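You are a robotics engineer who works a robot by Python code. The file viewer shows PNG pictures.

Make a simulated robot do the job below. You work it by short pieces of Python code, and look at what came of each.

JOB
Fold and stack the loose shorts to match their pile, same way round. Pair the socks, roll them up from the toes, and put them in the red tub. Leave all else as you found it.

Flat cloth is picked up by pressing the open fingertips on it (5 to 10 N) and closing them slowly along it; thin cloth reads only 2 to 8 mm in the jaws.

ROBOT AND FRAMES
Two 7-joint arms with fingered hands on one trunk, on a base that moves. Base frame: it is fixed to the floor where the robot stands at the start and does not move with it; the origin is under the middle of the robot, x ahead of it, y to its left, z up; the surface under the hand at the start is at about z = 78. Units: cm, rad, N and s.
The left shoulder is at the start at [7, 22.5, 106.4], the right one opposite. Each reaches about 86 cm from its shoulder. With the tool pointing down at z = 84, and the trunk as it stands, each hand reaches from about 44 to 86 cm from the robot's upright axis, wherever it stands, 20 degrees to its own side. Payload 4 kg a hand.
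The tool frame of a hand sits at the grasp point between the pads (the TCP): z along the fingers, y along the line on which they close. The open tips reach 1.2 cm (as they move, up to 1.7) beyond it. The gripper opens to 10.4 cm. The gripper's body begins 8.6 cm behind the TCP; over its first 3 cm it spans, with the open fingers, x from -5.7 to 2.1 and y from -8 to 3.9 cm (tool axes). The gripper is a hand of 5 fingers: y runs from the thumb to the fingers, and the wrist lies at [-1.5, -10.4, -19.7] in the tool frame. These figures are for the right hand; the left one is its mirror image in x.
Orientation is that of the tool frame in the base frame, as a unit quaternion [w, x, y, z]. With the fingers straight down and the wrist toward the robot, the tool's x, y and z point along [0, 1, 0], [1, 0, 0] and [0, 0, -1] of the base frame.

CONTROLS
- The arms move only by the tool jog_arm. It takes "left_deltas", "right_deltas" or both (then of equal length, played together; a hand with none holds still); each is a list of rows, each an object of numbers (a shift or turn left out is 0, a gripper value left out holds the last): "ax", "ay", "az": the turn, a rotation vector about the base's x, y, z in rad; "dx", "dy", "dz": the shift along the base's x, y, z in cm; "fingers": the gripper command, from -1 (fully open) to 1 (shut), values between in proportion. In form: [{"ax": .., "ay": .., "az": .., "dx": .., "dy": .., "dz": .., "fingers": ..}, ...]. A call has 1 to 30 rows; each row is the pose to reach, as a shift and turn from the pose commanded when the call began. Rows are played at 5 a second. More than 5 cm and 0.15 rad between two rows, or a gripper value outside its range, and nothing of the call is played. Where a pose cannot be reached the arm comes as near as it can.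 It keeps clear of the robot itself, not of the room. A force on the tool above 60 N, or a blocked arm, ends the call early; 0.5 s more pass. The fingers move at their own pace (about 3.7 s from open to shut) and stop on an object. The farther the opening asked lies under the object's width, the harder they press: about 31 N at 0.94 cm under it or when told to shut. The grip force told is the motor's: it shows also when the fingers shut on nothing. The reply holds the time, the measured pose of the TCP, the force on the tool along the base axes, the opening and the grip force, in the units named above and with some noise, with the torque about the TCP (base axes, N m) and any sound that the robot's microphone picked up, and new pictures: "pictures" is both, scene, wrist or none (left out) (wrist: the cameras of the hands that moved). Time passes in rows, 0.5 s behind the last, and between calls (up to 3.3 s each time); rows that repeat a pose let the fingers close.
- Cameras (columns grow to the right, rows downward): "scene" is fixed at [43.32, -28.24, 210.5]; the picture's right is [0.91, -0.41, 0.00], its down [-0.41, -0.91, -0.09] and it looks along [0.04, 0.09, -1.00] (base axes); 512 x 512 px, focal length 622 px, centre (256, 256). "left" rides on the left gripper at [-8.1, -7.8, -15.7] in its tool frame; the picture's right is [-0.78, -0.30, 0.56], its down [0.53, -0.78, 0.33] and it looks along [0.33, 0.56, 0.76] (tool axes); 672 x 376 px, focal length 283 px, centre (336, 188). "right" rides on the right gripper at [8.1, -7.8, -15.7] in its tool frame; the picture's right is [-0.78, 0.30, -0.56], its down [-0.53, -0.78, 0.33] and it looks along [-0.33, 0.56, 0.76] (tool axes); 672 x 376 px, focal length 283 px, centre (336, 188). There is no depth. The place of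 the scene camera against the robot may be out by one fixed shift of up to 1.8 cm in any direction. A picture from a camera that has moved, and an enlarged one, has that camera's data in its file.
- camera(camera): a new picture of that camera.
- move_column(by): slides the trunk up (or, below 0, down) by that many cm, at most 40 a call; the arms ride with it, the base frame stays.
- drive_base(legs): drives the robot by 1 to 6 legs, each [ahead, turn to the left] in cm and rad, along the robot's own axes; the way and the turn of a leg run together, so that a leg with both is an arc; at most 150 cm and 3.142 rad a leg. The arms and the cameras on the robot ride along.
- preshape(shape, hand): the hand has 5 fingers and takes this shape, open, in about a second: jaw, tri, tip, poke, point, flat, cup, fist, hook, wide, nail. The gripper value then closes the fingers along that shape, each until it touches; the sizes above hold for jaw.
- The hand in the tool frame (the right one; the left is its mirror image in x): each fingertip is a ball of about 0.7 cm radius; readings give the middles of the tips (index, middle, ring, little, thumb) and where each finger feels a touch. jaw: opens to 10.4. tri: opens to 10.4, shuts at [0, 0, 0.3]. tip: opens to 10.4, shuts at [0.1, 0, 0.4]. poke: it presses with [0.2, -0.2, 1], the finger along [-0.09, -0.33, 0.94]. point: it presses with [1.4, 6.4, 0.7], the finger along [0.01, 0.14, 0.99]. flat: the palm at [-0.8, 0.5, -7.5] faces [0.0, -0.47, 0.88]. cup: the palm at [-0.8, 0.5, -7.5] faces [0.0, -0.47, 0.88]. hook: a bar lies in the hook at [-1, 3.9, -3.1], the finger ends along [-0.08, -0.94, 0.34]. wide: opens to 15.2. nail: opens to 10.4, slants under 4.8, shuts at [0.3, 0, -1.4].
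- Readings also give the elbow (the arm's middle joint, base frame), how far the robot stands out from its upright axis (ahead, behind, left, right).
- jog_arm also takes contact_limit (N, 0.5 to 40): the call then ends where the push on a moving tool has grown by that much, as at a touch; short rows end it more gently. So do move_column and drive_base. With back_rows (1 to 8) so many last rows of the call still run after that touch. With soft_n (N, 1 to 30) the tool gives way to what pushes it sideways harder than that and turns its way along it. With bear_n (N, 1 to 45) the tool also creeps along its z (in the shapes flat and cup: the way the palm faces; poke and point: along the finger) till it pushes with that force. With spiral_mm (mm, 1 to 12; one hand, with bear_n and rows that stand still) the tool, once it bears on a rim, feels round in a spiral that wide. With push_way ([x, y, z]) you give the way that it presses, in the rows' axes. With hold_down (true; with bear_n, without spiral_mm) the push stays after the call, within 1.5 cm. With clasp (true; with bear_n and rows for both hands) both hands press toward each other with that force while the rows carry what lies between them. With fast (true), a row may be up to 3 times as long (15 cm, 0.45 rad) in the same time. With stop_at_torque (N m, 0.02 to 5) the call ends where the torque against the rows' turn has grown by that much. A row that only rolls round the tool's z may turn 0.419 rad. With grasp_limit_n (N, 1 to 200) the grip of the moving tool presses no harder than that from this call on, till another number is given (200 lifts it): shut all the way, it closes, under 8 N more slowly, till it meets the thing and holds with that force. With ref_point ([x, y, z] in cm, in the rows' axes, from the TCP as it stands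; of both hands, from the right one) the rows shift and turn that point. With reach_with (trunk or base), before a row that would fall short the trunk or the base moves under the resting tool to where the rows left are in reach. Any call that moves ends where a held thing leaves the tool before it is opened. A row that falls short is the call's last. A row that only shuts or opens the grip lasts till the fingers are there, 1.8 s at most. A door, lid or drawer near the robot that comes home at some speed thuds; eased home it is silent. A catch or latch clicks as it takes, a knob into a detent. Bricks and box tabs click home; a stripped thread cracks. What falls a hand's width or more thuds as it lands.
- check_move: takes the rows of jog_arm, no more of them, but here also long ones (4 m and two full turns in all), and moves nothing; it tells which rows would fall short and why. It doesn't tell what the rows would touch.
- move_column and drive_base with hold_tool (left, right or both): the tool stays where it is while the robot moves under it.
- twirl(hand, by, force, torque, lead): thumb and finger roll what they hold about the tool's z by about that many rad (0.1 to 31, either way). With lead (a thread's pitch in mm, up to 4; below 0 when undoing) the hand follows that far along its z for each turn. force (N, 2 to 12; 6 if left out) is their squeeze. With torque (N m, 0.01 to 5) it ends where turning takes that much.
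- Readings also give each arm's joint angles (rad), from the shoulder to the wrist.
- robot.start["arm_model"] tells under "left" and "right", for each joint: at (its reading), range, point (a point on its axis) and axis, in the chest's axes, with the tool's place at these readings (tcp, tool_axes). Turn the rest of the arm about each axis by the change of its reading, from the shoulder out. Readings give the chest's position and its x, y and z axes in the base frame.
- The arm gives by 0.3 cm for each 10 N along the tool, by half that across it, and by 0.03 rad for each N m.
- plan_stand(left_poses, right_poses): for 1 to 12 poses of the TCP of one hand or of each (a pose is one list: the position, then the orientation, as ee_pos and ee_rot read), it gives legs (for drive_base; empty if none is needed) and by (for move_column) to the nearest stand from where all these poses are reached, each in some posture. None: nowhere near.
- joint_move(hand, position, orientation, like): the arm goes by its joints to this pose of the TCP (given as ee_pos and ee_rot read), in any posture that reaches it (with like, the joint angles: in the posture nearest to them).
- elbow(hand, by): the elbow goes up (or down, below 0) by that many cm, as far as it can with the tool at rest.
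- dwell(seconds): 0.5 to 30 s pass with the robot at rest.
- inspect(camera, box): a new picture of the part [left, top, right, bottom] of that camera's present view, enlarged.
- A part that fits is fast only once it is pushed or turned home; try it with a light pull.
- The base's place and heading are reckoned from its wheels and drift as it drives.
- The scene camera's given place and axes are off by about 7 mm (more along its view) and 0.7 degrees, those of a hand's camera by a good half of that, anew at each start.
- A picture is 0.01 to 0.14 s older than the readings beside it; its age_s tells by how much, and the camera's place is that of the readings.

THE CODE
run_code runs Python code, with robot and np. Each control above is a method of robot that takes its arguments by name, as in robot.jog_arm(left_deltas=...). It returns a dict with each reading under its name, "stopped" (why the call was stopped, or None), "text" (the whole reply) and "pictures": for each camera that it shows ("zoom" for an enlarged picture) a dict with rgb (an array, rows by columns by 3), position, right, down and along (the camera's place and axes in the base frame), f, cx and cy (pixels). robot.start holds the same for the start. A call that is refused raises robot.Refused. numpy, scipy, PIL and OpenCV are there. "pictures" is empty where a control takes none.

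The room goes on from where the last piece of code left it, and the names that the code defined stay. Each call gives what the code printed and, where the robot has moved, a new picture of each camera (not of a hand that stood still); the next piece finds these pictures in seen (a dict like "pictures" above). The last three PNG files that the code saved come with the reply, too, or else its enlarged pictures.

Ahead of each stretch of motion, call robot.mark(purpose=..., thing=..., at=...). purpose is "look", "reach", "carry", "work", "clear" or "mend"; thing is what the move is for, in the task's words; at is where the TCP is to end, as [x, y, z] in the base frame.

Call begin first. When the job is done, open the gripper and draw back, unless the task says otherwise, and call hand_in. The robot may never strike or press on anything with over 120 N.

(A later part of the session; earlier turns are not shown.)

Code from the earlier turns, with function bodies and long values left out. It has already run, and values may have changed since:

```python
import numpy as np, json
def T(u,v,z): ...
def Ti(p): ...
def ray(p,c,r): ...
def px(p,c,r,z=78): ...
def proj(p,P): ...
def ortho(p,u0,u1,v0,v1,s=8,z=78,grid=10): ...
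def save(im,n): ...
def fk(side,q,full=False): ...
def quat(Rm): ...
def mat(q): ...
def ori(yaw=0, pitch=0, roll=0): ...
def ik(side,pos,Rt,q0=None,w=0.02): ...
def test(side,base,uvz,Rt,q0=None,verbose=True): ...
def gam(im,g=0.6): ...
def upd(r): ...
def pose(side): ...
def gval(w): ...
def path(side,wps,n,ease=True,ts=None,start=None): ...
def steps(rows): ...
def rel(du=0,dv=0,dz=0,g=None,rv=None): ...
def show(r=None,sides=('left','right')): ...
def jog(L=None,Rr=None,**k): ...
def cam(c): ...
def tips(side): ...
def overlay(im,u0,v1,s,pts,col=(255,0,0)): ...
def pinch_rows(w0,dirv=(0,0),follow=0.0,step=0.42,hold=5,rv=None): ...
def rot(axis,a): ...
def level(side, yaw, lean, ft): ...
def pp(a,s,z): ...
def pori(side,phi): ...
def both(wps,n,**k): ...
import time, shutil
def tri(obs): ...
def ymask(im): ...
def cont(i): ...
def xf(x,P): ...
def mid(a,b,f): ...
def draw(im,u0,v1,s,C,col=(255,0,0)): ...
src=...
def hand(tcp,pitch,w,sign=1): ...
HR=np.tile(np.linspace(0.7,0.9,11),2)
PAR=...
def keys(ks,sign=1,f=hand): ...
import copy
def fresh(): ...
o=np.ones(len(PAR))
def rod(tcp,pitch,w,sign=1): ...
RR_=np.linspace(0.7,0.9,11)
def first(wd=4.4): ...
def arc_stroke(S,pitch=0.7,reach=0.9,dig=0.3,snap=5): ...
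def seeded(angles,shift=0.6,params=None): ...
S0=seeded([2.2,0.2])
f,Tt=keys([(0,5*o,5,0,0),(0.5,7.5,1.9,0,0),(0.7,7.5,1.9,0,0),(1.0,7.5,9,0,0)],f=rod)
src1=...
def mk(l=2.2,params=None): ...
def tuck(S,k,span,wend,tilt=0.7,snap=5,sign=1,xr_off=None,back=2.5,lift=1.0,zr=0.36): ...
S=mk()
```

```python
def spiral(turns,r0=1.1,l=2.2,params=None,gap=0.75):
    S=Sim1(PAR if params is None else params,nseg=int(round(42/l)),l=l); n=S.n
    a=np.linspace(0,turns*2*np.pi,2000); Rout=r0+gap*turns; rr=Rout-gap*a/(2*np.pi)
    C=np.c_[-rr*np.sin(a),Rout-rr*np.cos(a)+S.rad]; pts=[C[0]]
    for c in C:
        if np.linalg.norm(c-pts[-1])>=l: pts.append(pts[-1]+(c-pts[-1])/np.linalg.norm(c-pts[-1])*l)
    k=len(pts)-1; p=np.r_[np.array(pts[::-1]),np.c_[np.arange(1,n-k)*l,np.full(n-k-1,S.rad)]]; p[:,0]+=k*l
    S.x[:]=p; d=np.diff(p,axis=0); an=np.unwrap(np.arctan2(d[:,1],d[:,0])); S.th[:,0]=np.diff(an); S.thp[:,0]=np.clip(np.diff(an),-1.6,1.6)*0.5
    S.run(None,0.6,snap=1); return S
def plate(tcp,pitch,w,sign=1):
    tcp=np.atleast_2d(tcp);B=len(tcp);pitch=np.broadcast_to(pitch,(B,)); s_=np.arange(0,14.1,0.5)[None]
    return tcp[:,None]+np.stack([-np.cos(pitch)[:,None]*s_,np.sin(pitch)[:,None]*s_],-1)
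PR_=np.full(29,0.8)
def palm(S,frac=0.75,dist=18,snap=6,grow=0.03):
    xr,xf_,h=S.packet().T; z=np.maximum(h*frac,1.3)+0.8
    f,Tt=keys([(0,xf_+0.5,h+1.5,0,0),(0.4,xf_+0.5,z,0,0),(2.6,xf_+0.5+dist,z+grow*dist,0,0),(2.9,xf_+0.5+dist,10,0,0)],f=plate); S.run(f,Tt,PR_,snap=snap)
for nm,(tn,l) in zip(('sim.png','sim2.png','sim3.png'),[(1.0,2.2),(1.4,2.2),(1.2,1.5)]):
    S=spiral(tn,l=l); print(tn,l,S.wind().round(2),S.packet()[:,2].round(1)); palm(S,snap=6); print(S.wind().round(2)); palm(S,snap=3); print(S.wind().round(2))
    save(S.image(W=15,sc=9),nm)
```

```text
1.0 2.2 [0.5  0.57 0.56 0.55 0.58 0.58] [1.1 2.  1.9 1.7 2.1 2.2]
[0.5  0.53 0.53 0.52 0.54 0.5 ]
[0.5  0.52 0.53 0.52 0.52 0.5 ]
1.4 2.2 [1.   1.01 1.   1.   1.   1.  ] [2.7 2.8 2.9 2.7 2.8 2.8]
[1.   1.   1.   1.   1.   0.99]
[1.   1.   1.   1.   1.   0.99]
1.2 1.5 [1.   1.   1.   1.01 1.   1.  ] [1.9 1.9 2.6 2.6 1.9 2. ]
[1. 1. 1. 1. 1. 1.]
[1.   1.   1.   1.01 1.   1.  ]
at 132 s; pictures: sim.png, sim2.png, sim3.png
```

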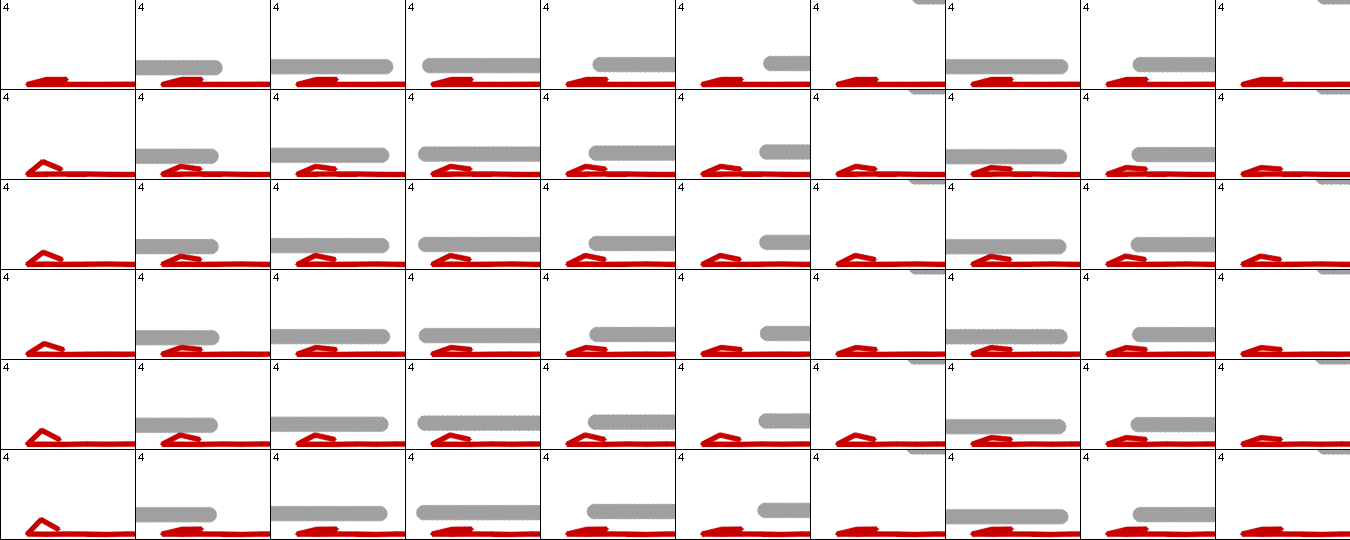

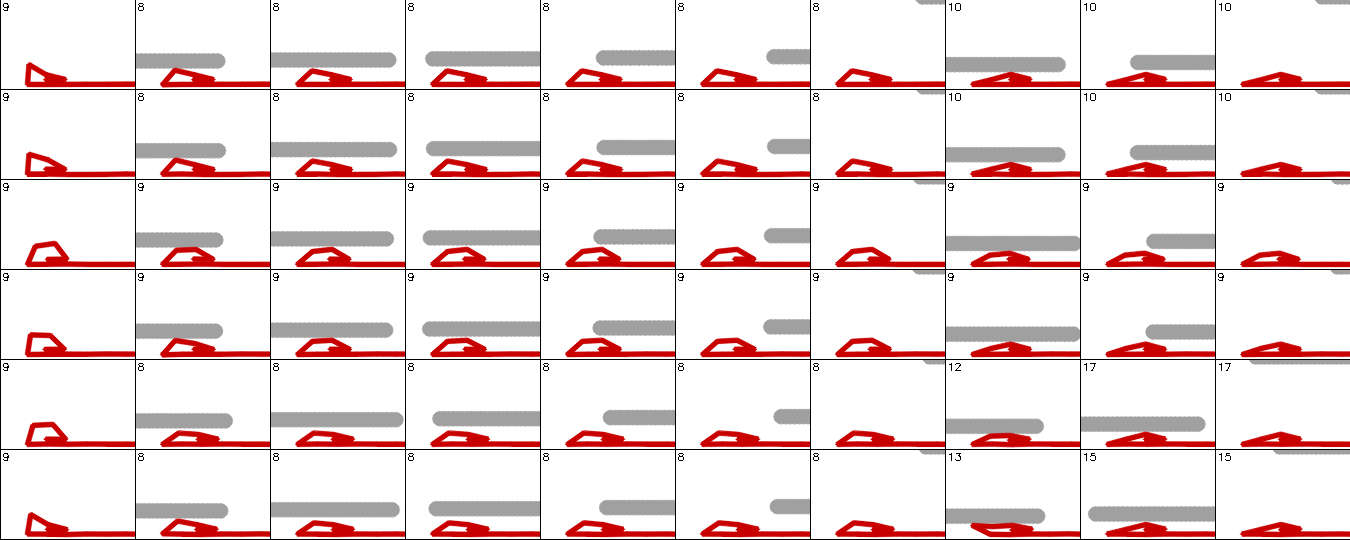

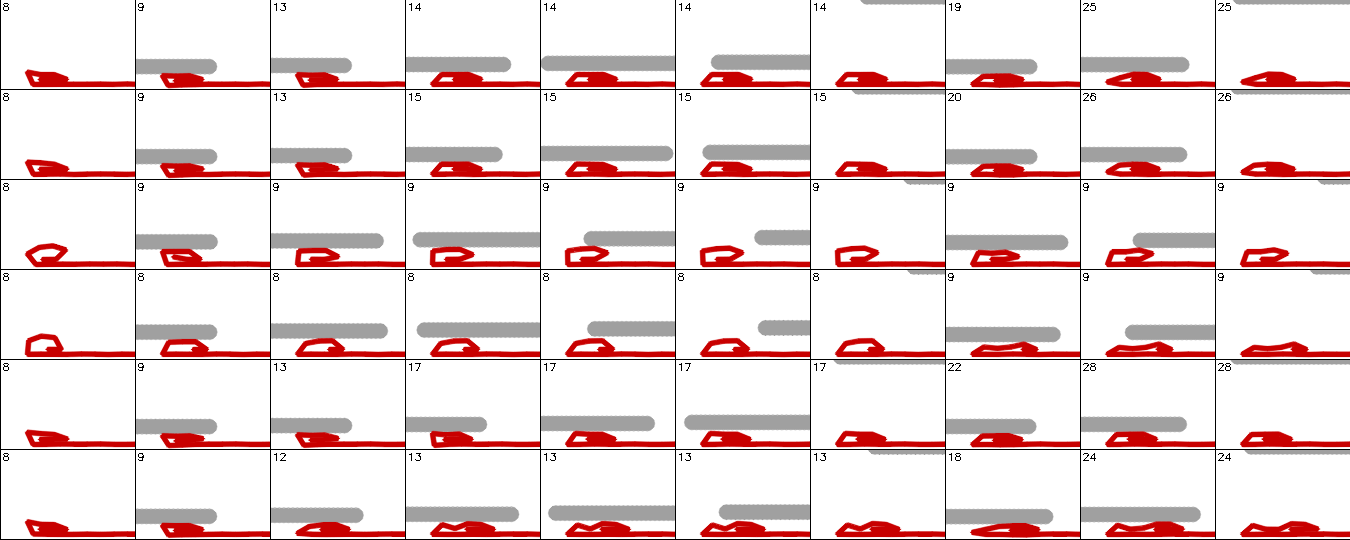

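```python
PAR=[(1.5,0.7,0.8,0.5,1.2),(2.0,0.7,0.8,0.5,1.2),(2.5,0.5,0.8,0.5,1.2),(2.0,3,0.6,0.6,1.0),(2.0,0.4,1.0,0.4,1.5),(1.5,1.2,0.6,0.5,1.0)]
o=np.ones(6)
def topz(S,x):
    out=[]
    for b in range(S.B):
        p=S.x[b]; q=np.concatenate([p[:-1]+(p[1:]-p[:-1])*t for t in np.linspace(0,1,9)]); m=abs(q[:,0]-x[b])<0.3
        out.append(m.any() and len(set(np.round(np.tile(np.arange(S.n-1),9)[m]/2.01))) or 1)
    return np.array(out)
def layers(S,x):
    p=S.x[...,0]; return (((p[:,:-1]-x[:,None])*(p[:,1:]-x[:,None]))<0).sum(1)
def front(S):
    # front edge of what lies under the top sheet
    out=[]
    for b in range(S.B):
        x=S.x[b,:,0]; i=S.n-1
        while i>0 and x[i-1]<x[i]: i-=1
        out.append(x[:i+1].max())
    return np.array(out)
def drape(S,k,w1=6.6,span=6.0,tilt=0.8,snap=9,sign=1,ahead=0.5,lift=None,rb=0.5):
    xr=S.packet()[:,0]; xa=(xr+w1) if k==0 else front(S)+ahead; w=xa-xr
    a=xa-span*rb; b=a+span; nl=np.maximum(layers(S,a),1)
    za=nl*0.54-0.17+0.7; zb=0.54-0.17+0.7; p0=np.arctan2(zb-za,span); w0=np.hypot(span,zb-za)-1.44; we=(nl+1)*0.54-0.35
    cx=(a+b)/2-0.33*np.sin(p0); cz=(za+zb)/2+0.33*np.cos(p0); H=w-1.0 if lift is None else lift; ze=1.9+0.5*we
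    ks=[(0,cx,8*o,p0,w0),(0.4,cx,cz,p0,w0),(1.4,cx,cz-0.1,p0,we),(2.0,cx+1.5,H+1.5,0.3,we),(2.4,cx+0.5,H+0.5,tilt,we),(3.4,cx-H+0.5,ze,tilt,we),
        (3.8,cx-H-0.5,ze+0.9,tilt,we+2.5),(4.4,cx-H-6,ze+0.7,tilt*0.8,we+2.5),(4.7,cx-H-7,11,tilt,we+2.5)]
    f,Tt=keys(ks,sign=sign); S.run(f,Tt,HR,snap=snap)
S=mk()
for k,nm in enumerate(['sim.png','sim2.png','sim3.png']):
    drape(S,k); print(S.wind().round(2),(front(S)-S.packet()[:,0]).round(1))
    save(S.image(W=15,H=11,sc=10),nm); S.frames=[]
```

```text
[-0.5 -0.5 -0.5 -0.   0.  -0.5] [2.5 2.5 2.5 4.5 4.1 4.7]
[-0.7  -0.96 -0.5  -0.5  -0.32 -0.5 ] [3.2 4.7 2.5 6.9 4.5 4.7]
[-0.73 -0.96 -0.5  -0.5  -0.59 -0.5 ] [3.5 4.7 2.6 9.1 4.6 4.7]
at 132 s; pictures: sim.png, sim2.png, sim3.png
```

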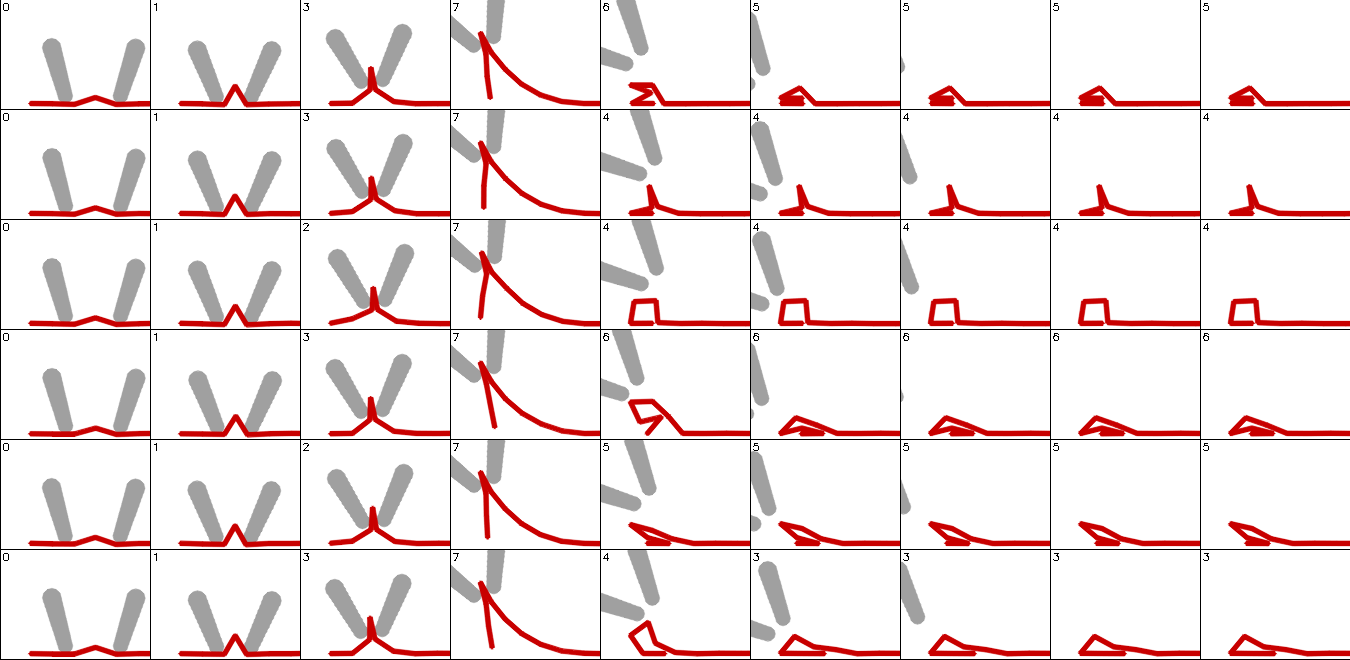

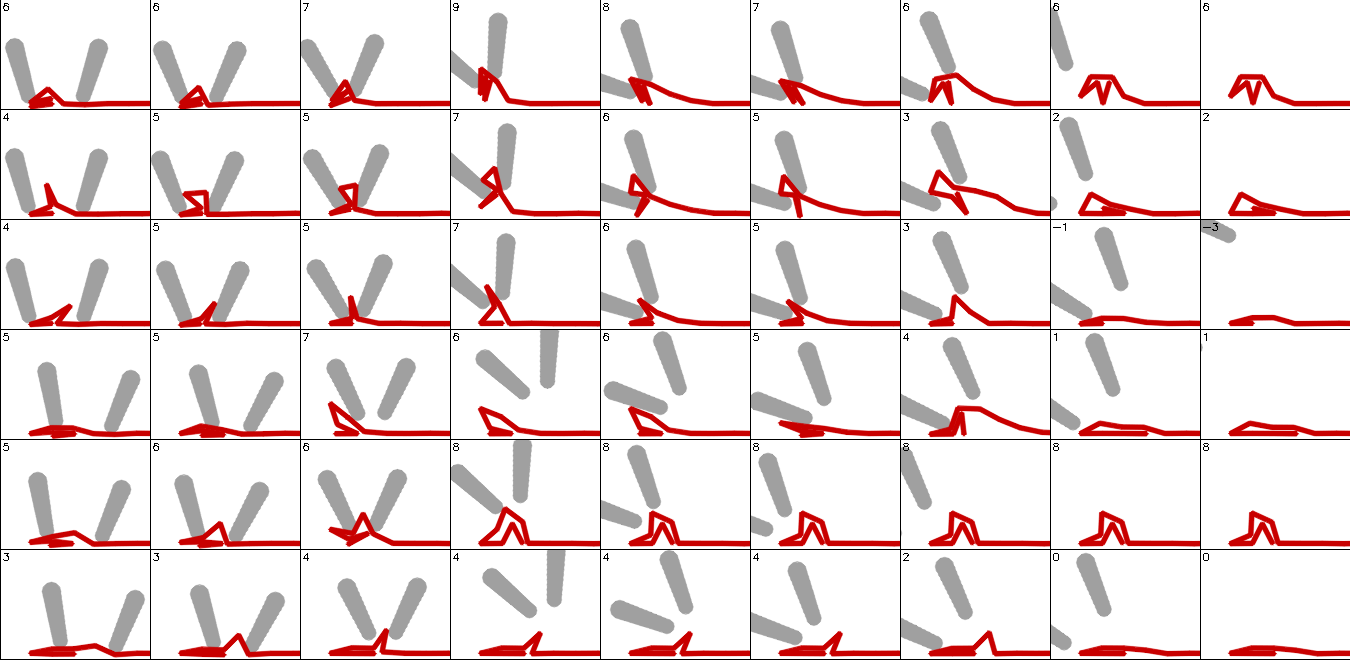

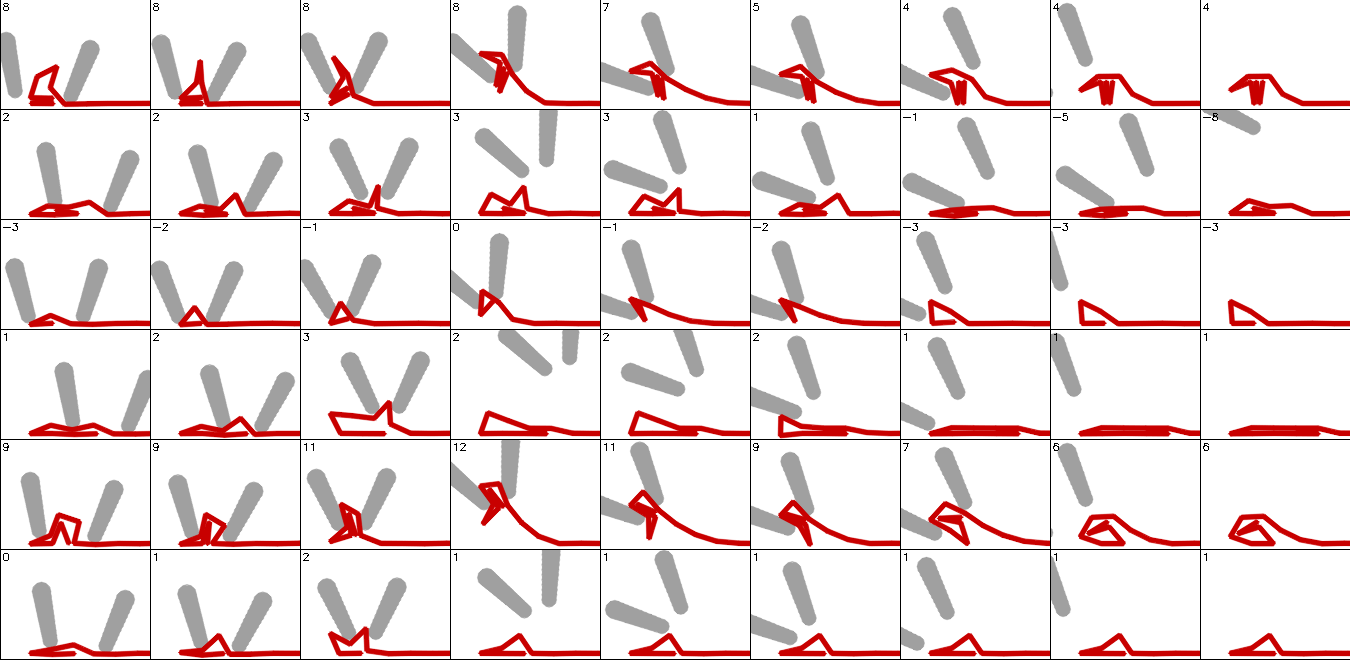

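```python
src2=src1.replace("class Sim1:","class Sim2:")
src2=src2.replace("c0=fun(ch/nch);c1=fun((ch+1)/nch);vc=(c1-c0)/(chunk*dt)",
 "c0=fun(0,None)[0] if ch==0 else c1;c1,om=fun((ch+1)/nch,s.cf if ch else None);vc=(c1-c0)/(chunk*dt);acc=0")
src2=src2.replace("fun=lambda t:np.full((B,1,2),99.)","fun=lambda t,f:(np.full((B,1,2),99.),np.zeros(B))")
src2=src2.replace("def con(p,vp,a,rr,mu,st):","def con(p,vp,a,rr,mu,st,sp=0):").replace("vt=-vr[:,0]*ny+vr[:,1]*nx","vt=-vr[:,0]*ny+vr[:,1]*nx-sp")
src2=src2.replace("gx,gy,t2,st2=con(cp,cv,qa,rr,mu2,st2);cp+=cv*dt","gx,gy,t2,st2=con(cp,cv,qa,rr,mu2,st2,om[b2]*r[i2]);cp+=cv*dt;acc=acc+np.c_[gx,gy]")
src2=src2.replace("s.ft[:]=0;","s.cf=np.zeros((B,C,2));np.add.at(s.cf,(b2,i2),acc/chunk/981);s.ft[:]=0;")
exec(src2)
def spiral2(turns,params,l=2.2,r0=0.9,gap=0.7,ang=None):
    S=Sim2(params,nseg=int(round(42/l)),l=l); n=S.n
    if ang is None:
        a=np.linspace(0,turns*2*np.pi,2000); Rout=r0+gap*turns; rr=Rout-gap*a/(2*np.pi)
        C=np.c_[-rr*np.sin(a),Rout-rr*np.cos(a)+S.rad]; pts=[C[0]]
        for c in C:
            if np.linalg.norm(c-pts[-1])>=l: pts.append(pts[-1]+(c-pts[-1])/np.linalg.norm(c-pts[-1])*l)
    else:
        pts=[np.array([0,S.rad])];a=np.pi
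        for t in ang: a-=t; pts.append(pts[-1]+l*np.array([np.cos(a),np.sin(a)]))
    k=len(pts)-1; p=np.r_[np.array(pts[::-1]),np.c_[np.arange(1,n-k)*l,np.full(n-k-1,S.rad)]]; p[:,0]+=k*l
    S.x[:]=p; d=np.diff(p,axis=0); an=np.unwrap(np.arctan2(d[:,1],d[:,0])); S.th[:,0]=np.diff(an); S.thp[:,0]=np.clip(np.diff(an),-1.6,1.6)*0.7
    S.run(None,0.5,snap=1); return S
def pk(S):
    out=[]
    for b in range(S.B):
        x=S.x[b]; i=S.n-1
        while i>0 and x[i-1,0]<x[i,0]: i-=1
        q=x[:max(i,1)+1]; out.append((q[:,0].min()-S.rad,q[:,0].max()+S.rad,x[:,1].max()+S.rad))
    return np.array(out)
def sm(t,a,b): return np.clip((t-a)/(b-a),0,1)
def flip(S,fpos=0.75,pmid=0.7,rise=0.0,pend=-0.9,lift=1.5,fwd=0.8,snap=8,Fg=50,fadd=0.0,sink=0.0):
    xr,xf_,h=pk(S).T; w=xf_-xr; B=S.B
    st=dict(fx=xr+fpos*w+fadd,fz=h+2.0,d=None); rx=xr-1.3; Tt=5.0; dt=0.007
    def fun(t,F):
        t*=Tt
        fr=np.zeros((B,2)) if F is None else F[:,:11].sum(1); ff=np.zeros((B,2)) if F is None else F[:,11:].sum(1)
        if t<=0.7:
            st['fz']=np.maximum(st['fz']-np.where(ff[:,1]<25,8*dt,0),1.2)
            Fp=np.c_[st['fx'],st['fz']]; Rp=np.c_[rx,0.72+(1-sm(t,0,0.5))*(h+1)]; dv=Fp-Rp; st['d']=np.hypot(*dv.T); st['p']=np.arctan2(dv[:,1],dv[:,0]); st['d0']=st['d'].copy(); st['p0']=st['p'].copy(); c=(Fp+Rp)/2; st['z0']=st['fz'].copy()
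        else:
            p=st['p']; g=np.minimum(-(fr[:,0]*np.cos(p)+fr[:,1]*np.sin(p)),ff[:,0]*np.cos(p)+ff[:,1]*np.sin(p))
            if t<3.6: st['d']=np.maximum(st['d']-np.where(g<Fg,5*dt,np.where(g>2*Fg,-2*dt,0)),1.45)
            else: st['d']=np.minimum(st['d']+6*dt,st['dh']+2.5)
            if t<=2.0:
                a=sm(t,0.7,1.6); st['p']=st['p0']+(pmid-st['p0'])*a; e=np.c_[np.cos(st['p']),np.sin(st['p'])]
                Fp=np.c_[st['fx'],st['z0']-sink*a]; Rp=Fp-e*st['d'][:,None]; up=np.maximum(0.72+rise*sm(t,1.0,1.8)-Rp[:,1],0); c=(Fp+Rp)/2; c[:,1]+=up; st['c']=c.copy()
            else:
                if t<3.6: st['dh']=st['d'].copy()
                a=sm(t,2.0,3.5); st['p']=pmid+(pend-pmid)*a; zend=0.6+0.75+st['d']/2*np.sin(-pend)+0.3
                c=np.c_[st['c'][:,0]+fwd*w*a+6*sm(t,3.9,4.7),st['c'][:,1]*(1-a)+zend*a+lift*np.sin(np.pi*a)+7*sm(t,4.6,5)]
        p=st['p']; om=(p-st.get('pp',p))/dt; st['pp']=p.copy()
        return hand(c-0.33*np.c_[np.sin(p),-np.cos(p)],p,st['d']-1.44),om
    S.run(fun,Tt,HR,snap=snap)
S=spiral2(0,PAR,ang=[1.6,1.7,0.1]); print(S.wind().round(2))
for nm in ('sim.png','sim2.png','sim3.png'):
    flip(S,snap=10); print(S.wind().round(2),np.diff(pk(S)[:,:2]).ravel().round(1)); save(S.image(W=14,sc=9),nm); S.frames=S.frames[-1:]
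```

```text
[0.5  0.54 0.56 0.54 0.5  0.5 ]
Traceback (most recent call last):
  File "code57", line 55, in <module>
    flip(S,snap=10); print(S.wind().round(2),np.diff(pk(S)[:,:2]).ravel().round(1)); save(S.image(W=14,sc=9),nm); S.frames=S.frames[-1:]
    ~~~~^^^^^^^^^^^
  File "code57", line 52, in flip
    S.run(fun,Tt,HR,snap=snap)
    ~~~~~^^^^^^^^^^^^^^^^^^^^^
IndexError: invalid index to scalar variable.
at 132 s; pictures: none, as the robot has not moved
```

```python
src2=src2.replace("acc=acc+np.c_[gx,gy]","acc=acc+np.stack([gx,gy],-1)").replace("c0=fun(0,None)[0] if ch==0 else c1;","c0=(fun(0,None)[0] if ch==0 else c1);")
i=src2.index('def run'); print([l for l in src2[i:].split('\n') if 'om' in l])
import traceback
exec(compile(src2,'sim2src','exec'))
S=spiral2(0,PAR,ang=[1.6,1.7,0.1])
try: flip(S,snap=10)
except Exception: print(traceback.format_exc())
```

```text
['            c0=(fun(0,None)[0] if ch==0 else c1);c1,om=fun((ch+1)/nch,s.cf if ch else None);vc=(c1-c0)/(chunk*dt);acc=0', '                gx,gy,t2,st2=con(cp,cv,qa,rr,mu2,st2,om[b2]*r[i2]);cp+=cv*dt;acc=acc+np.stack([gx,gy],-1)']
Traceback (most recent call last):
  File "code58", line 6, in <module>
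    try: flip(S,snap=10)
         ~~~~^^^^^^^^^^^
  File "code57", line 52, in flip
    S.run(fun,Tt,HR,snap=snap)
    ~~~~~^^^^^^^^^^^^^^^^^^^^^
  File "sim2src", line 49, in run
IndexError: invalid index to scalar variable.
at 132 s; pictures: none, as the robot has not moved
```

```python
print(src2.split('\n')[48]); print(type(HR),np.shape(HR))
```

```text
gx,gy,t2,st2=con(cp,cv,qa,rr,mu2,st2,om[b2]*r[i2]);cp+=cv*dt;acc=acc+np.stack([gx,gy],-1)
<class 'numpy.ndarray'> (22,)
at 132 s; pictures: none, as the robot has not moved
```

```python
def flip(S,fpos=0.75,pmid=0.7,rise=0.0,pend=-0.9,lift=1.5,fwd=0.8,snap=8,Fg=50,fadd=0.0,sink=0.0,dmin=0.0):
    xr,xf_,h=pk(S).T; w=xf_-xr; B=S.B; one=np.ones(B)
    st=dict(fx=xr+fpos*w+fadd,fz=h+2.0,d=None); rx=xr-1.3; Tt=5.0; dt=0.007
    def fun(t,F):
        t*=Tt
        fr=np.zeros((B,2)) if F is None else F[:,:11].sum(1); ff=np.zeros((B,2)) if F is None else F[:,11:].sum(1)
        if t<=0.7:
            st['fz']=np.maximum(st['fz']-np.where(ff[:,1]<25,8*dt,0),1.2)
            Fp=np.c_[st['fx'],st['fz']]; Rp=np.c_[rx,0.72+(1-sm(t,0,0.5))*(h+1)]; dv=Fp-Rp; st['d']=np.hypot(*dv.T); st['p']=np.arctan2(dv[:,1],dv[:,0]); st['d0']=st['d'].copy(); st['p0']=st['p'].copy(); c=(Fp+Rp)/2; st['z0']=st['fz'].copy()
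        else:
            p=st['p']; g=np.minimum(-(fr[:,0]*np.cos(p)+fr[:,1]*np.sin(p)),ff[:,0]*np.cos(p)+ff[:,1]*np.sin(p))
            if t<3.6: st['d']=np.maximum(st['d']-np.where(g<Fg,5*dt,np.where(g>2*Fg,-2*dt,0)),1.45+dmin*w)
            else: st['d']=np.minimum(st['d']+6*dt,st['dh']+2.5)
            if t<=2.0:
                a=sm(t,0.7,1.6); st['p']=st['p0']+(pmid-st['p0'])*a; e=np.c_[np.cos(st['p']),np.sin(st['p'])]
                Fp=np.c_[st['fx'],st['z0']-sink*a]; Rp=Fp-e*st['d'][:,None]; up=np.maximum(0.72+rise*sm(t,1.0,1.8)-Rp[:,1],0); c=(Fp+Rp)/2; c[:,1]+=up; st['c']=c.copy()
            else:
                if t<3.6: st['dh']=st['d'].copy()
                a=sm(t,2.0,3.5); st['p']=(pmid+(pend-pmid)*a)*one; zend=0.6+0.75+st['d']/2*np.sin(-pend)+0.3
                c=np.c_[st['c'][:,0]+fwd*w*a+6*sm(t,3.9,4.7),st['c'][:,1]*(1-a)+zend*a+lift*np.sin(np.pi*a)+7*sm(t,4.6,5)]
        p=st['p']; om=(p-st.get('pp',p))/dt; st['pp']=p.copy()
        return hand(c-0.33*np.c_[np.sin(p),-np.cos(p)],p,st['d']-1.44),om
    S.run(fun,Tt,HR,snap=snap)
S=spiral2(0,PAR,ang=[1.6,1.7,0.1]); print(S.wind().round(2))
for nm in ('sim.png','sim2.png','sim3.png'):
    flip(S,snap=10); print(S.wind().round(2),np.diff(pk(S)[:,:2]).ravel().round(1)); save(S.image(W=14,sc=9),nm); S.frames=S.frames[-1:]
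```

```text
[0.5  0.54 0.56 0.54 0.5  0.5 ]
[0.5 0.5 0.5 0.5 0.5 0.5] [5.8 5.8 5.2 6.7 4.9 7. ]
[0.5 0.5 0.5 0.5 0.5 0.5] [4.2 6.2 5.  6.2 4.8 9.3]
[0.5 0.5 1.  0.5 0.5 0.5] [ 3.9  6.1  6.2  6.8  4.7 11. ]
at 132 s; pictures: sim.png, sim2.png, sim3.png
```

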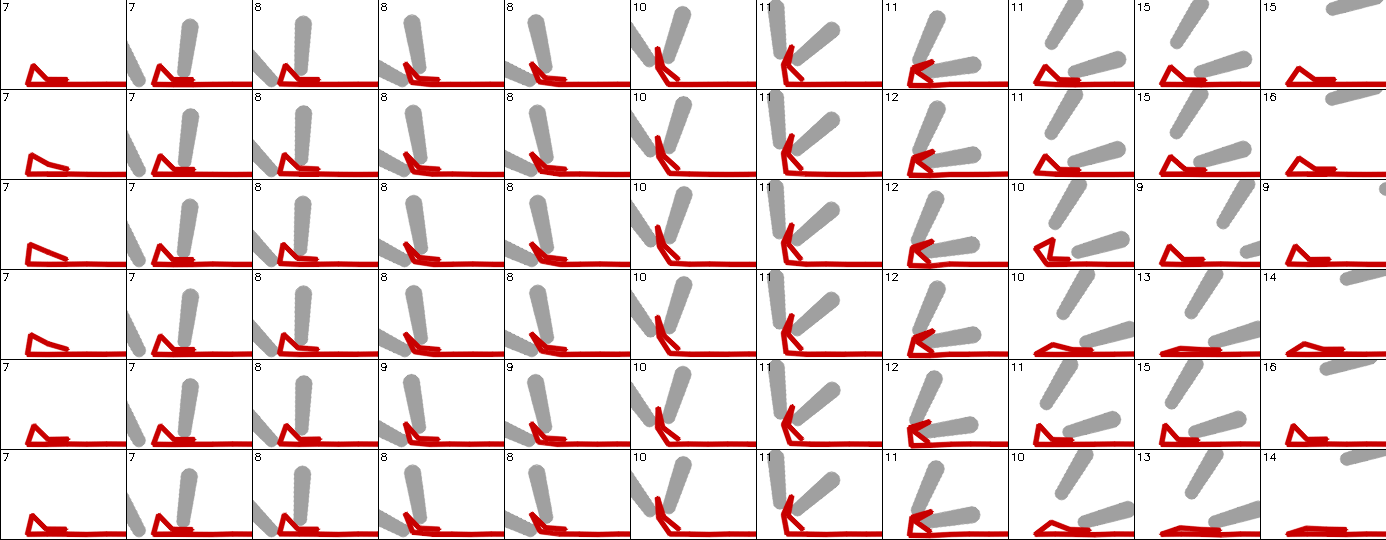

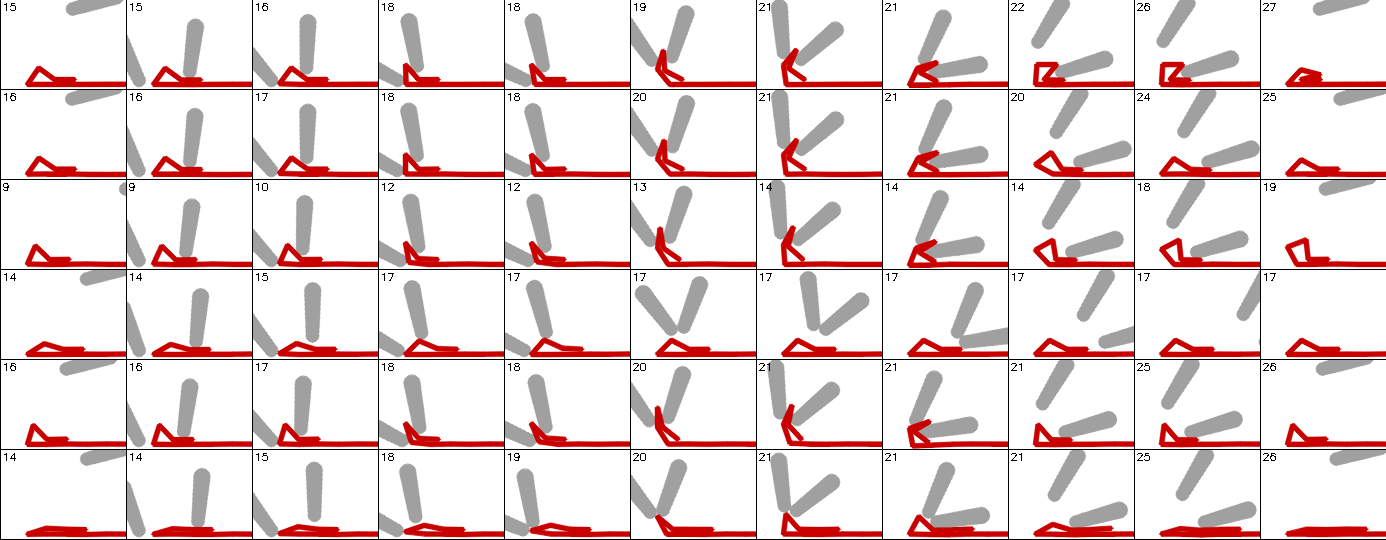

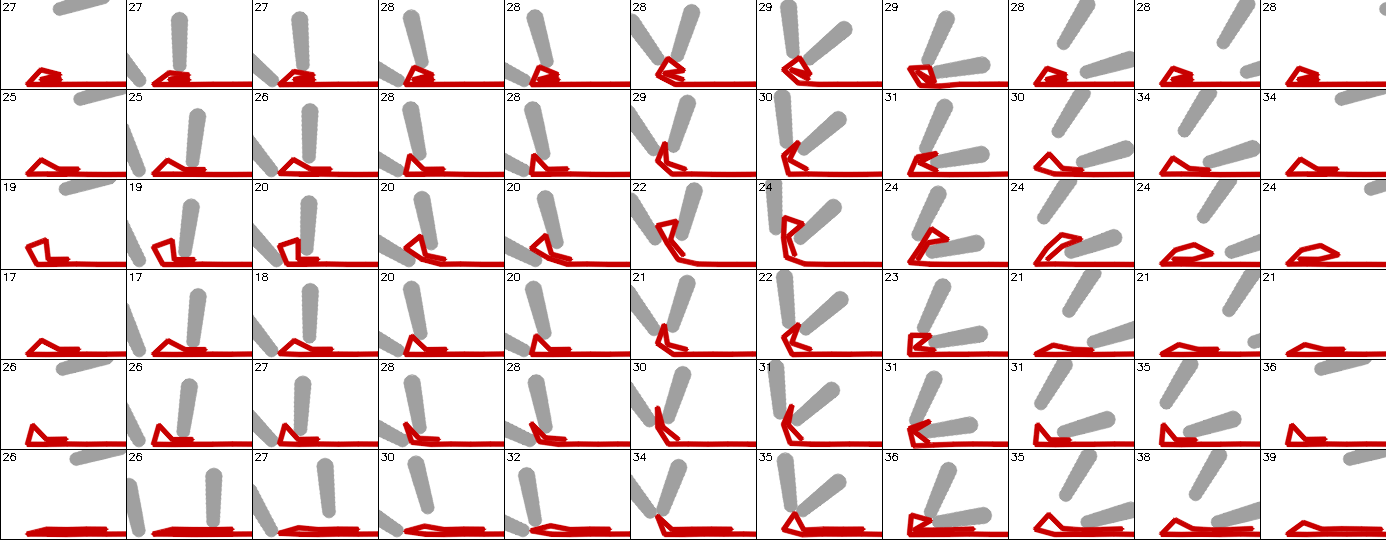

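```python
def flip(S,fpos=0.75,pmid=0.7,rise=0.0,pend=-0.9,Hf=1.0,Ha=0.5,apx=0.3,end=1.0,snap=8,Fg=50,fadd=0.0,sink=0.0,dmin=0.0,fabs=None,zadd=0.3,papex=0.0):
    xr,xf_,h=pk(S).T; w=xf_-xr; B=S.B; one=np.ones(B)
    st=dict(fx=(xr+fpos*w+fadd) if fabs is None else xr+np.minimum(fabs,fpos*w),fz=h+2.0,d=None); rx=xr-1.3; Tt=5.4; dt=0.007
    def fun(t,F):
        t*=Tt
        fr=np.zeros((B,2)) if F is None else F[:,:11].sum(1); ff=np.zeros((B,2)) if F is None else F[:,11:].sum(1)
        if t<=0.7:
            st['fz']=np.maximum(st['fz']-np.where(ff[:,1]<25,8*dt,0),1.2)
            Fp=np.c_[st['fx'],st['fz']]; Rp=np.c_[rx,0.72+(1-sm(t,0,0.5))*(h+1)]; dv=Fp-Rp; st['d']=np.hypot(*dv.T); st['p']=np.arctan2(dv[:,1],dv[:,0]); st['d0']=st['d'].copy(); st['p0']=st['p'].copy(); c=(Fp+Rp)/2; st['z0']=st['fz'].copy()
        else:
            p=st['p']; g=np.minimum(-(fr[:,0]*np.cos(p)+fr[:,1]*np.sin(p)),ff[:,0]*np.cos(p)+ff[:,1]*np.sin(p))
            if t<4.0: st['d']=np.maximum(st['d']-np.where(g<Fg,5*dt,np.where(g>2*Fg,-2*dt,0)),1.45+dmin*w)
            else: st['d']=np.minimum(st['d']+6*dt,st['dh']+2.5)
            if t<=1.9:
                a=sm(t,0.7,1.6); st['p']=st['p0']+(pmid-st['p0'])*a; e=np.c_[np.cos(st['p']),np.sin(st['p'])]
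                Fp=np.c_[st['fx'],st['z0']-sink*a]; Rp=Fp-e*st['d'][:,None]; up=np.maximum(0.72+rise*sm(t,1.0,1.8)-Rp[:,1],0); c=(Fp+Rp)/2; c[:,1]+=up; st['c']=c.copy()
            else:
                if t<4.0: st['dh']=st['d'].copy()
                a=sm(t,1.9,2.8); b=sm(t,2.8,3.9); st['p']=(pmid+(papex-pmid)*a+(pend-papex)*sm(t,2.8,3.5))*one; zend=0.6+0.75+st['d']/2*np.sin(-pend)+zadd
                xa=xf_+apx*w; za=Hf*w+Ha; xe=xa+end*w
                c=np.c_[st['c'][:,0]+(xa-st['c'][:,0])*a+(xe-xa)*b+6*sm(t,4.3,5.1),st['c'][:,1]+(za-st['c'][:,1])*np.sin(a*np.pi/2)+(zend-za)*b+7*sm(t,5.0,5.4)]
        p=st['p']; om=(p-st.get('pp',p))/dt; st['pp']=p.copy()
        return hand(c-0.33*np.c_[np.sin(p),-np.cos(p)],p,st['d']-1.44),om
    S.run(fun,Tt,HR,snap=snap)
S=spiral2(0,PAR,ang=[1.6,1.7,0.1]); print(S.wind().round(2))
for nm in ('sim.png','sim2.png','sim3.png'):
    flip(S,snap=10,fabs=3.8,apx=0.0,end=1.0); print(S.wind().round(2),np.diff(pk(S)[:,:2]).ravel().round(1)); save(S.image(W=14,sc=9),nm); S.frames=S.frames[-1:]
```

```text
[0.5  0.54 0.56 0.54 0.5  0.5 ]
[1.   1.01 1.   1.   1.   0.99] [6.8 5.9 5.8 5.2 6.6 6.8]
[1.34 1.46 1.62 1.   1.   1.  ] [5.2 6.3 6.  5.8 7.6 6.9]
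[1.56 2.   1.96 1.   1.46 1.47] [6.9 7.  8.  9.  7.  6.6]
at 132 s; pictures: sim.png, sim2.png, sim3.png
```

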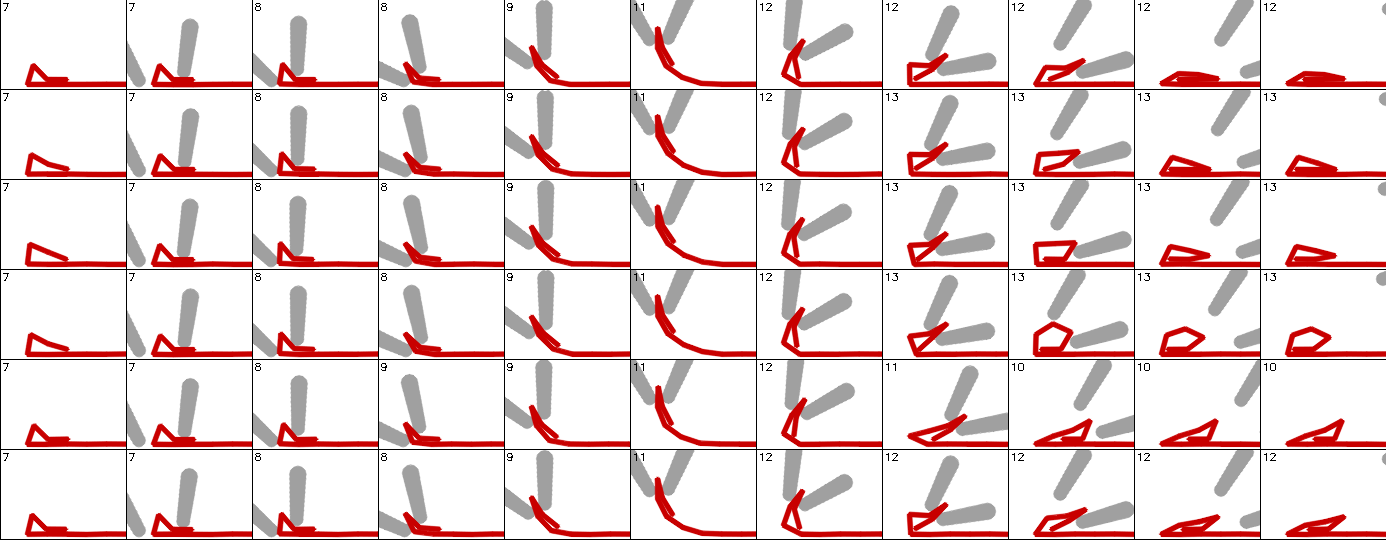

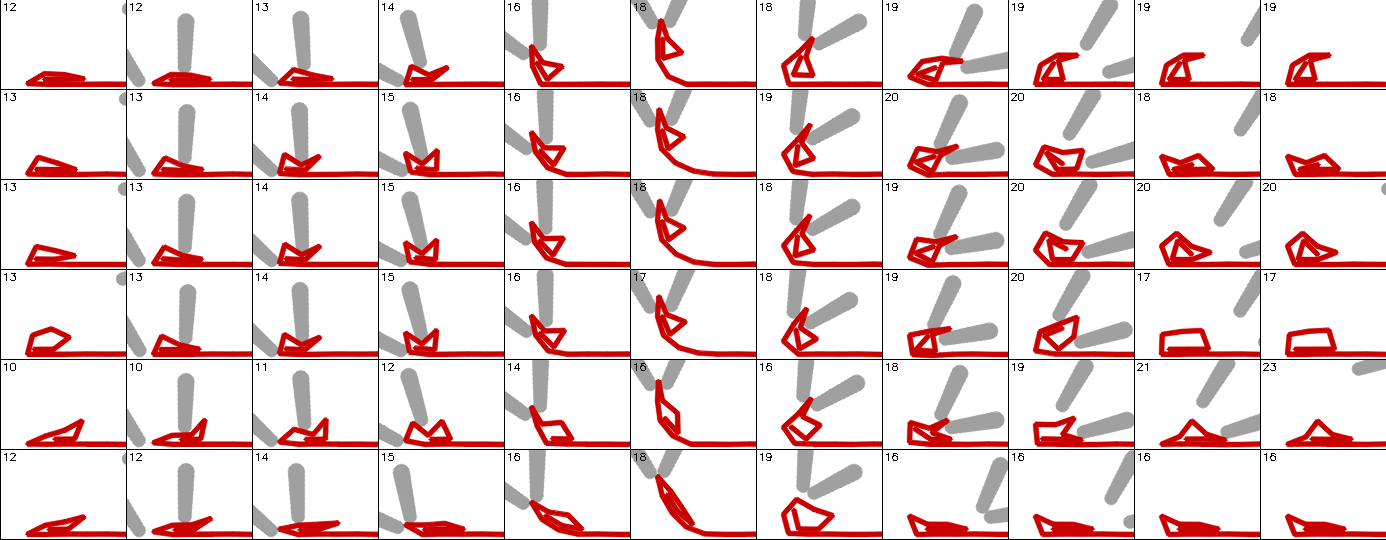

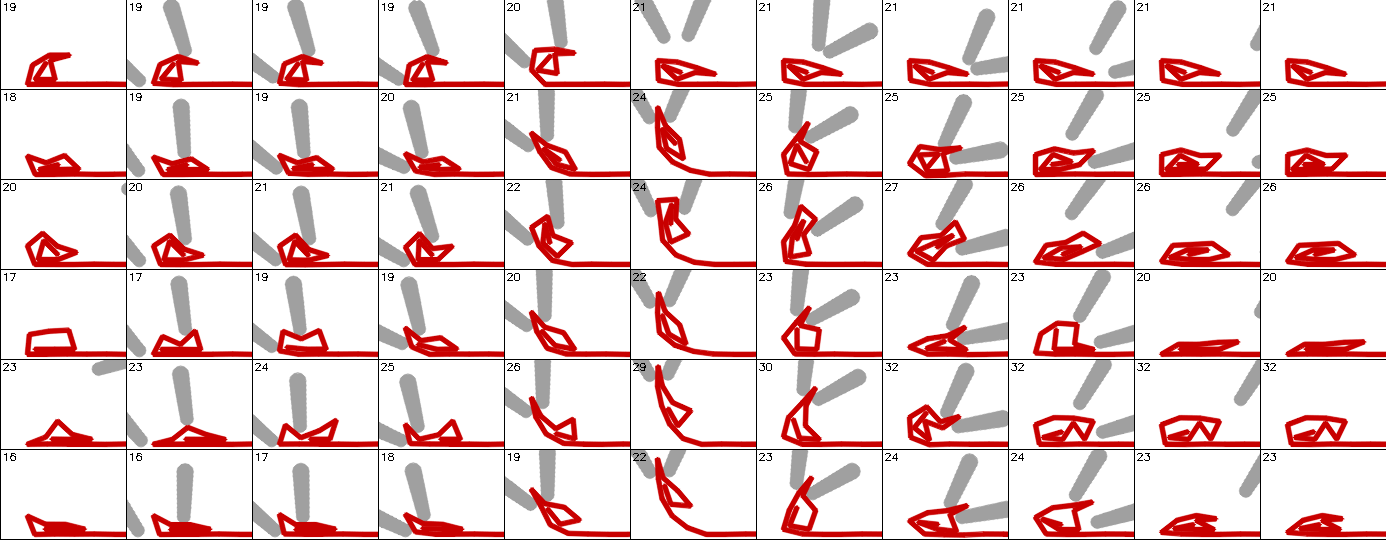

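```python
names=['fpos','fabs','pmid','rise','pend','Hf','apx','end','papex','zadd']
lo_=np.array([0.5,2.8,0.2,0,-0.95,0.6,-0.5,0.3,-0.8,0.1]);hi_=np.array([1.1,7,0.75,1.0,-0.5,1.3,0.6,1.5,0.4,1.5])
mu_=np.array([0.8,4.5,0.6,0.3,-0.85,1.0,0.0,1.0,-0.1,0.5]);sd_=(hi_-lo_)/4
rs=np.random.RandomState(0); LOG=[]
def evalp(X,l,nfl=3):
    K=len(X); P=PAR*K; S=spiral2(0,P,l=l,ang=[1.6,1.7,0.1] if l>2 else [1.2,1.5,0.6,0.0]); kw={n:np.repeat(X[:,i],6) for i,n in enumerate(names)}
    w0=S.wind()
    for k in range(nfl): flip(S,snap=0,**kw)
    wd=np.diff(pk(S)[:,:2]).ravel(); g=np.nan_to_num(S.wind()-w0)
    return g.reshape(K,6),wd.reshape(K,6)
def cem(l,K=20):
    global mu_,sd_
    X=np.clip(mu_+sd_*rs.randn(K,len(mu_)),lo_,hi_); X[0]=mu_
    g,wd=evalp(X,l); sc=(g-0.12*np.maximum(wd-6,0)).mean(1); LOG.append((l,X,g,wd,sc))
    el=np.argsort(-sc)[:6]; mu_=0.4*mu_+0.6*X[el].mean(0); sd_=0.6*sd_+0.4*X[el].std(0)
    print(l,'mean set',g[0].round(1),wd[0].round(1),'best',sc[el[:3]].round(2),g[el[0]].round(1),'mu',dict(zip(names,mu_.round(2).tolist())))
t0=time.time(); cem(2.2); print(time.time()-t0)
```

```text
2.2 mean set [1.5 1.1 1.  0.5 1.  1.5] [6.9 7.5 7.  6.4 8.9 8. ] best [0.93 0.92 0.91] [1.5 1.4 0.9 0.5 1.  1. ] mu {'fpos': 0.74, 'fabs': 5.0, 'pmid': 0.61, 'rise': 0.28, 'pend': -0.8, 'Hf': 1.0, 'apx': 0.06, 'end': 0.98, 'papex': -0.11, 'zadd': 0.45}
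46.330628395080566
at 132 s; pictures: none, as the robot has not moved
```

```python
t0=time.time()
for l in (1.6,2.2,1.6): cem(l)
print(time.time()-t0)
```

```text
1.6 mean set [0.9 1.5 0.6 1.  0.9 1. ] [5.9 5.9 6.6 7.7 4.7 6. ] best [1.24 1.17 1.16] [1.4 1.  1.5 1.  1.5 1.4] mu {'fpos': 0.7, 'fabs': 4.49, 'pmid': 0.63, 'rise': 0.23, 'pend': -0.87, 'Hf': 1.02, 'apx': 0.05, 'end': 1.07, 'papex': -0.25, 'zadd': 0.61}
2.2 mean set [1.5 1.4 1.4 0.5 1.5 1.5] [7.1 6.7 8.4 8.4 7.1 8. ] best [1.1  1.09 1.09] [1.5 1.5 1.4 1.  0.5 1.5] mu {'fpos': 0.67, 'fabs': 4.33, 'pmid': 0.66, 'rise': 0.25, 'pend': -0.85, 'Hf': 1.02, 'apx': 0.05, 'end': 1.02, 'papex': -0.3, 'zadd': 0.6}
1.6 mean set [1.  0.5 1.3 0.5 1.  1. ] [6.3 5.9 5.1 7.8 7.4 6. ] best [1.32 1.28 1.24] [1.5 1.4 1.5 1.  1.5 1.6] mu {'fpos': 0.64, 'fabs': 4.02, 'pmid': 0.69, 'rise': 0.27, 'pend': -0.88, 'Hf': 1.01, 'apx': 0.08, 'end': 1.07, 'papex': -0.37, 'zadd': 0.58}
171.99872183799744
at 132 s; pictures: none, as the robot has not moved
```

```python
BEST=dict(fpos=0.66,fabs=4.2,pmid=0.68,rise=0.25,pend=-0.87,Hf=1.02,apx=0.07,end=1.05,papex=-0.33,zadd=0.58)
def start(S,pin=5.6,H=4.0,xe=10.5,snap=9,brush=6,zb=1.75):
    B=S.B; st=dict(d=(pin+1.0)*np.ones(B)); Tt=5.2; dt=0.007
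    def fun(t,F):
        t*=Tt; fr=np.zeros((B,2)) if F is None else F[:,:11].sum(1); ff=np.zeros((B,2)) if F is None else F[:,11:].sum(1)
        p=st.get('p',np.full(B,0.07)); g=np.minimum(-(fr[:,0]*np.cos(p)+fr[:,1]*np.sin(p)),ff[:,0]*np.cos(p)+ff[:,1]*np.sin(p))
        if 0.3<t<3.5: st['d']=np.maximum(st['d']-np.where(g<50,5*dt,0),1.45); st['dh']=st['d'].copy()
        elif t>=3.5: st['d']=np.minimum(st['d']+6*dt,st['dh']+2.0)
        d=st['d']
        if t<1.7:
            p=np.arcsin(0.42/d); c=np.c_[pin-d/2,0.93+3*(1-sm(t,0,0.3))+0*d]; st['c']=c.copy(); st['p1']=p
        else:
            a=sm(t,1.7,2.5);b=sm(t,2.5,3.4); p=st['p1']*(1-a)-0.3*a-0.57*b+0.87*sm(t,3.8,4.2); xa=st['c'][:,0]+2.2
            x=st['c'][:,0]+2.2*a+(xe-xa)*b; z=0.93+H*np.sin(a*np.pi/2)+(2.7-0.93-H)*b+0.7*sm(t,3.5,3.8)+(zb-3.4)*sm(t,3.9,4.3)
            c=np.c_[x+brush*sm(t,3.8,4.9),z+7*sm(t,4.9,5.2)+0*d]
        st['p']=p; om=(p-st.get('pp',p))/dt; st['pp']=p.copy()
        return hand(c-0.33*np.c_[np.sin(p),-np.cos(p)],p,d-1.44),om
    S.run(fun,Tt,HR,snap=snap)
for l,nm in ((2.2,'sim.png'),(1.6,'sim2.png')):
    S=Sim2(PAR,nseg=int(round(42/l)),l=l); S.run(None,0.1); start(S,snap=8); print(S.wind().round(2),np.diff(pk(S)[:,:2]).ravel().round(1))
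    for k in range(4):
        flip(S,snap=1,**BEST); print(S.wind().round(2),np.diff(pk(S)[:,:2]).ravel().round(1))
    save(S.image(W=13,sc=9),nm)
```

```text
[0.04 0.04 0.5  0.5  0.04 0.04] [4.9 4.9 7.1 7.5 4.9 4.9]
[0.04 0.04 1.   1.   0.04 0.04] [4.9 4.9 7.5 8.3 4.9 4.9]
[0.04 0.04 1.62 1.54 0.04 0.04] [4.9 4.9 7.6 8.5 4.9 4.9]
[0.04 0.04 2.04 2.   0.04 0.04] [4.9 4.9 8.6 9.2 4.9 4.9]
[0.04 0.04 2.5  2.01 0.04 0.04] [ 4.9  4.9 10.7 11.6  4.9  4.9]
[-0.14 -0.1   0.24  0.51 -0.11 -0.15] [1.6 5.1 6.1 8.3 1.7 1.5]
[-0.01  0.41  0.5   1.   -0.02 -0.05] [2.1 8.1 6.1 8.5 2.1 2. ]
[-0.01  0.99  0.75  1.   -0.02 -0.06] [ 2.1  8.6  6.  10.6  2.1  2. ]
[-0.01  1.5   1.12  1.55 -0.02 -0.06] [ 2.1  7.8  7.3 12.6  2.1  2. ]
[-0.01  2.    1.5   1.06 -0.02 -0.06] [ 2.1  9.7  8.6 15.3  2.1  2. ]
at 132 s; pictures: sim.png, sim2.png
```

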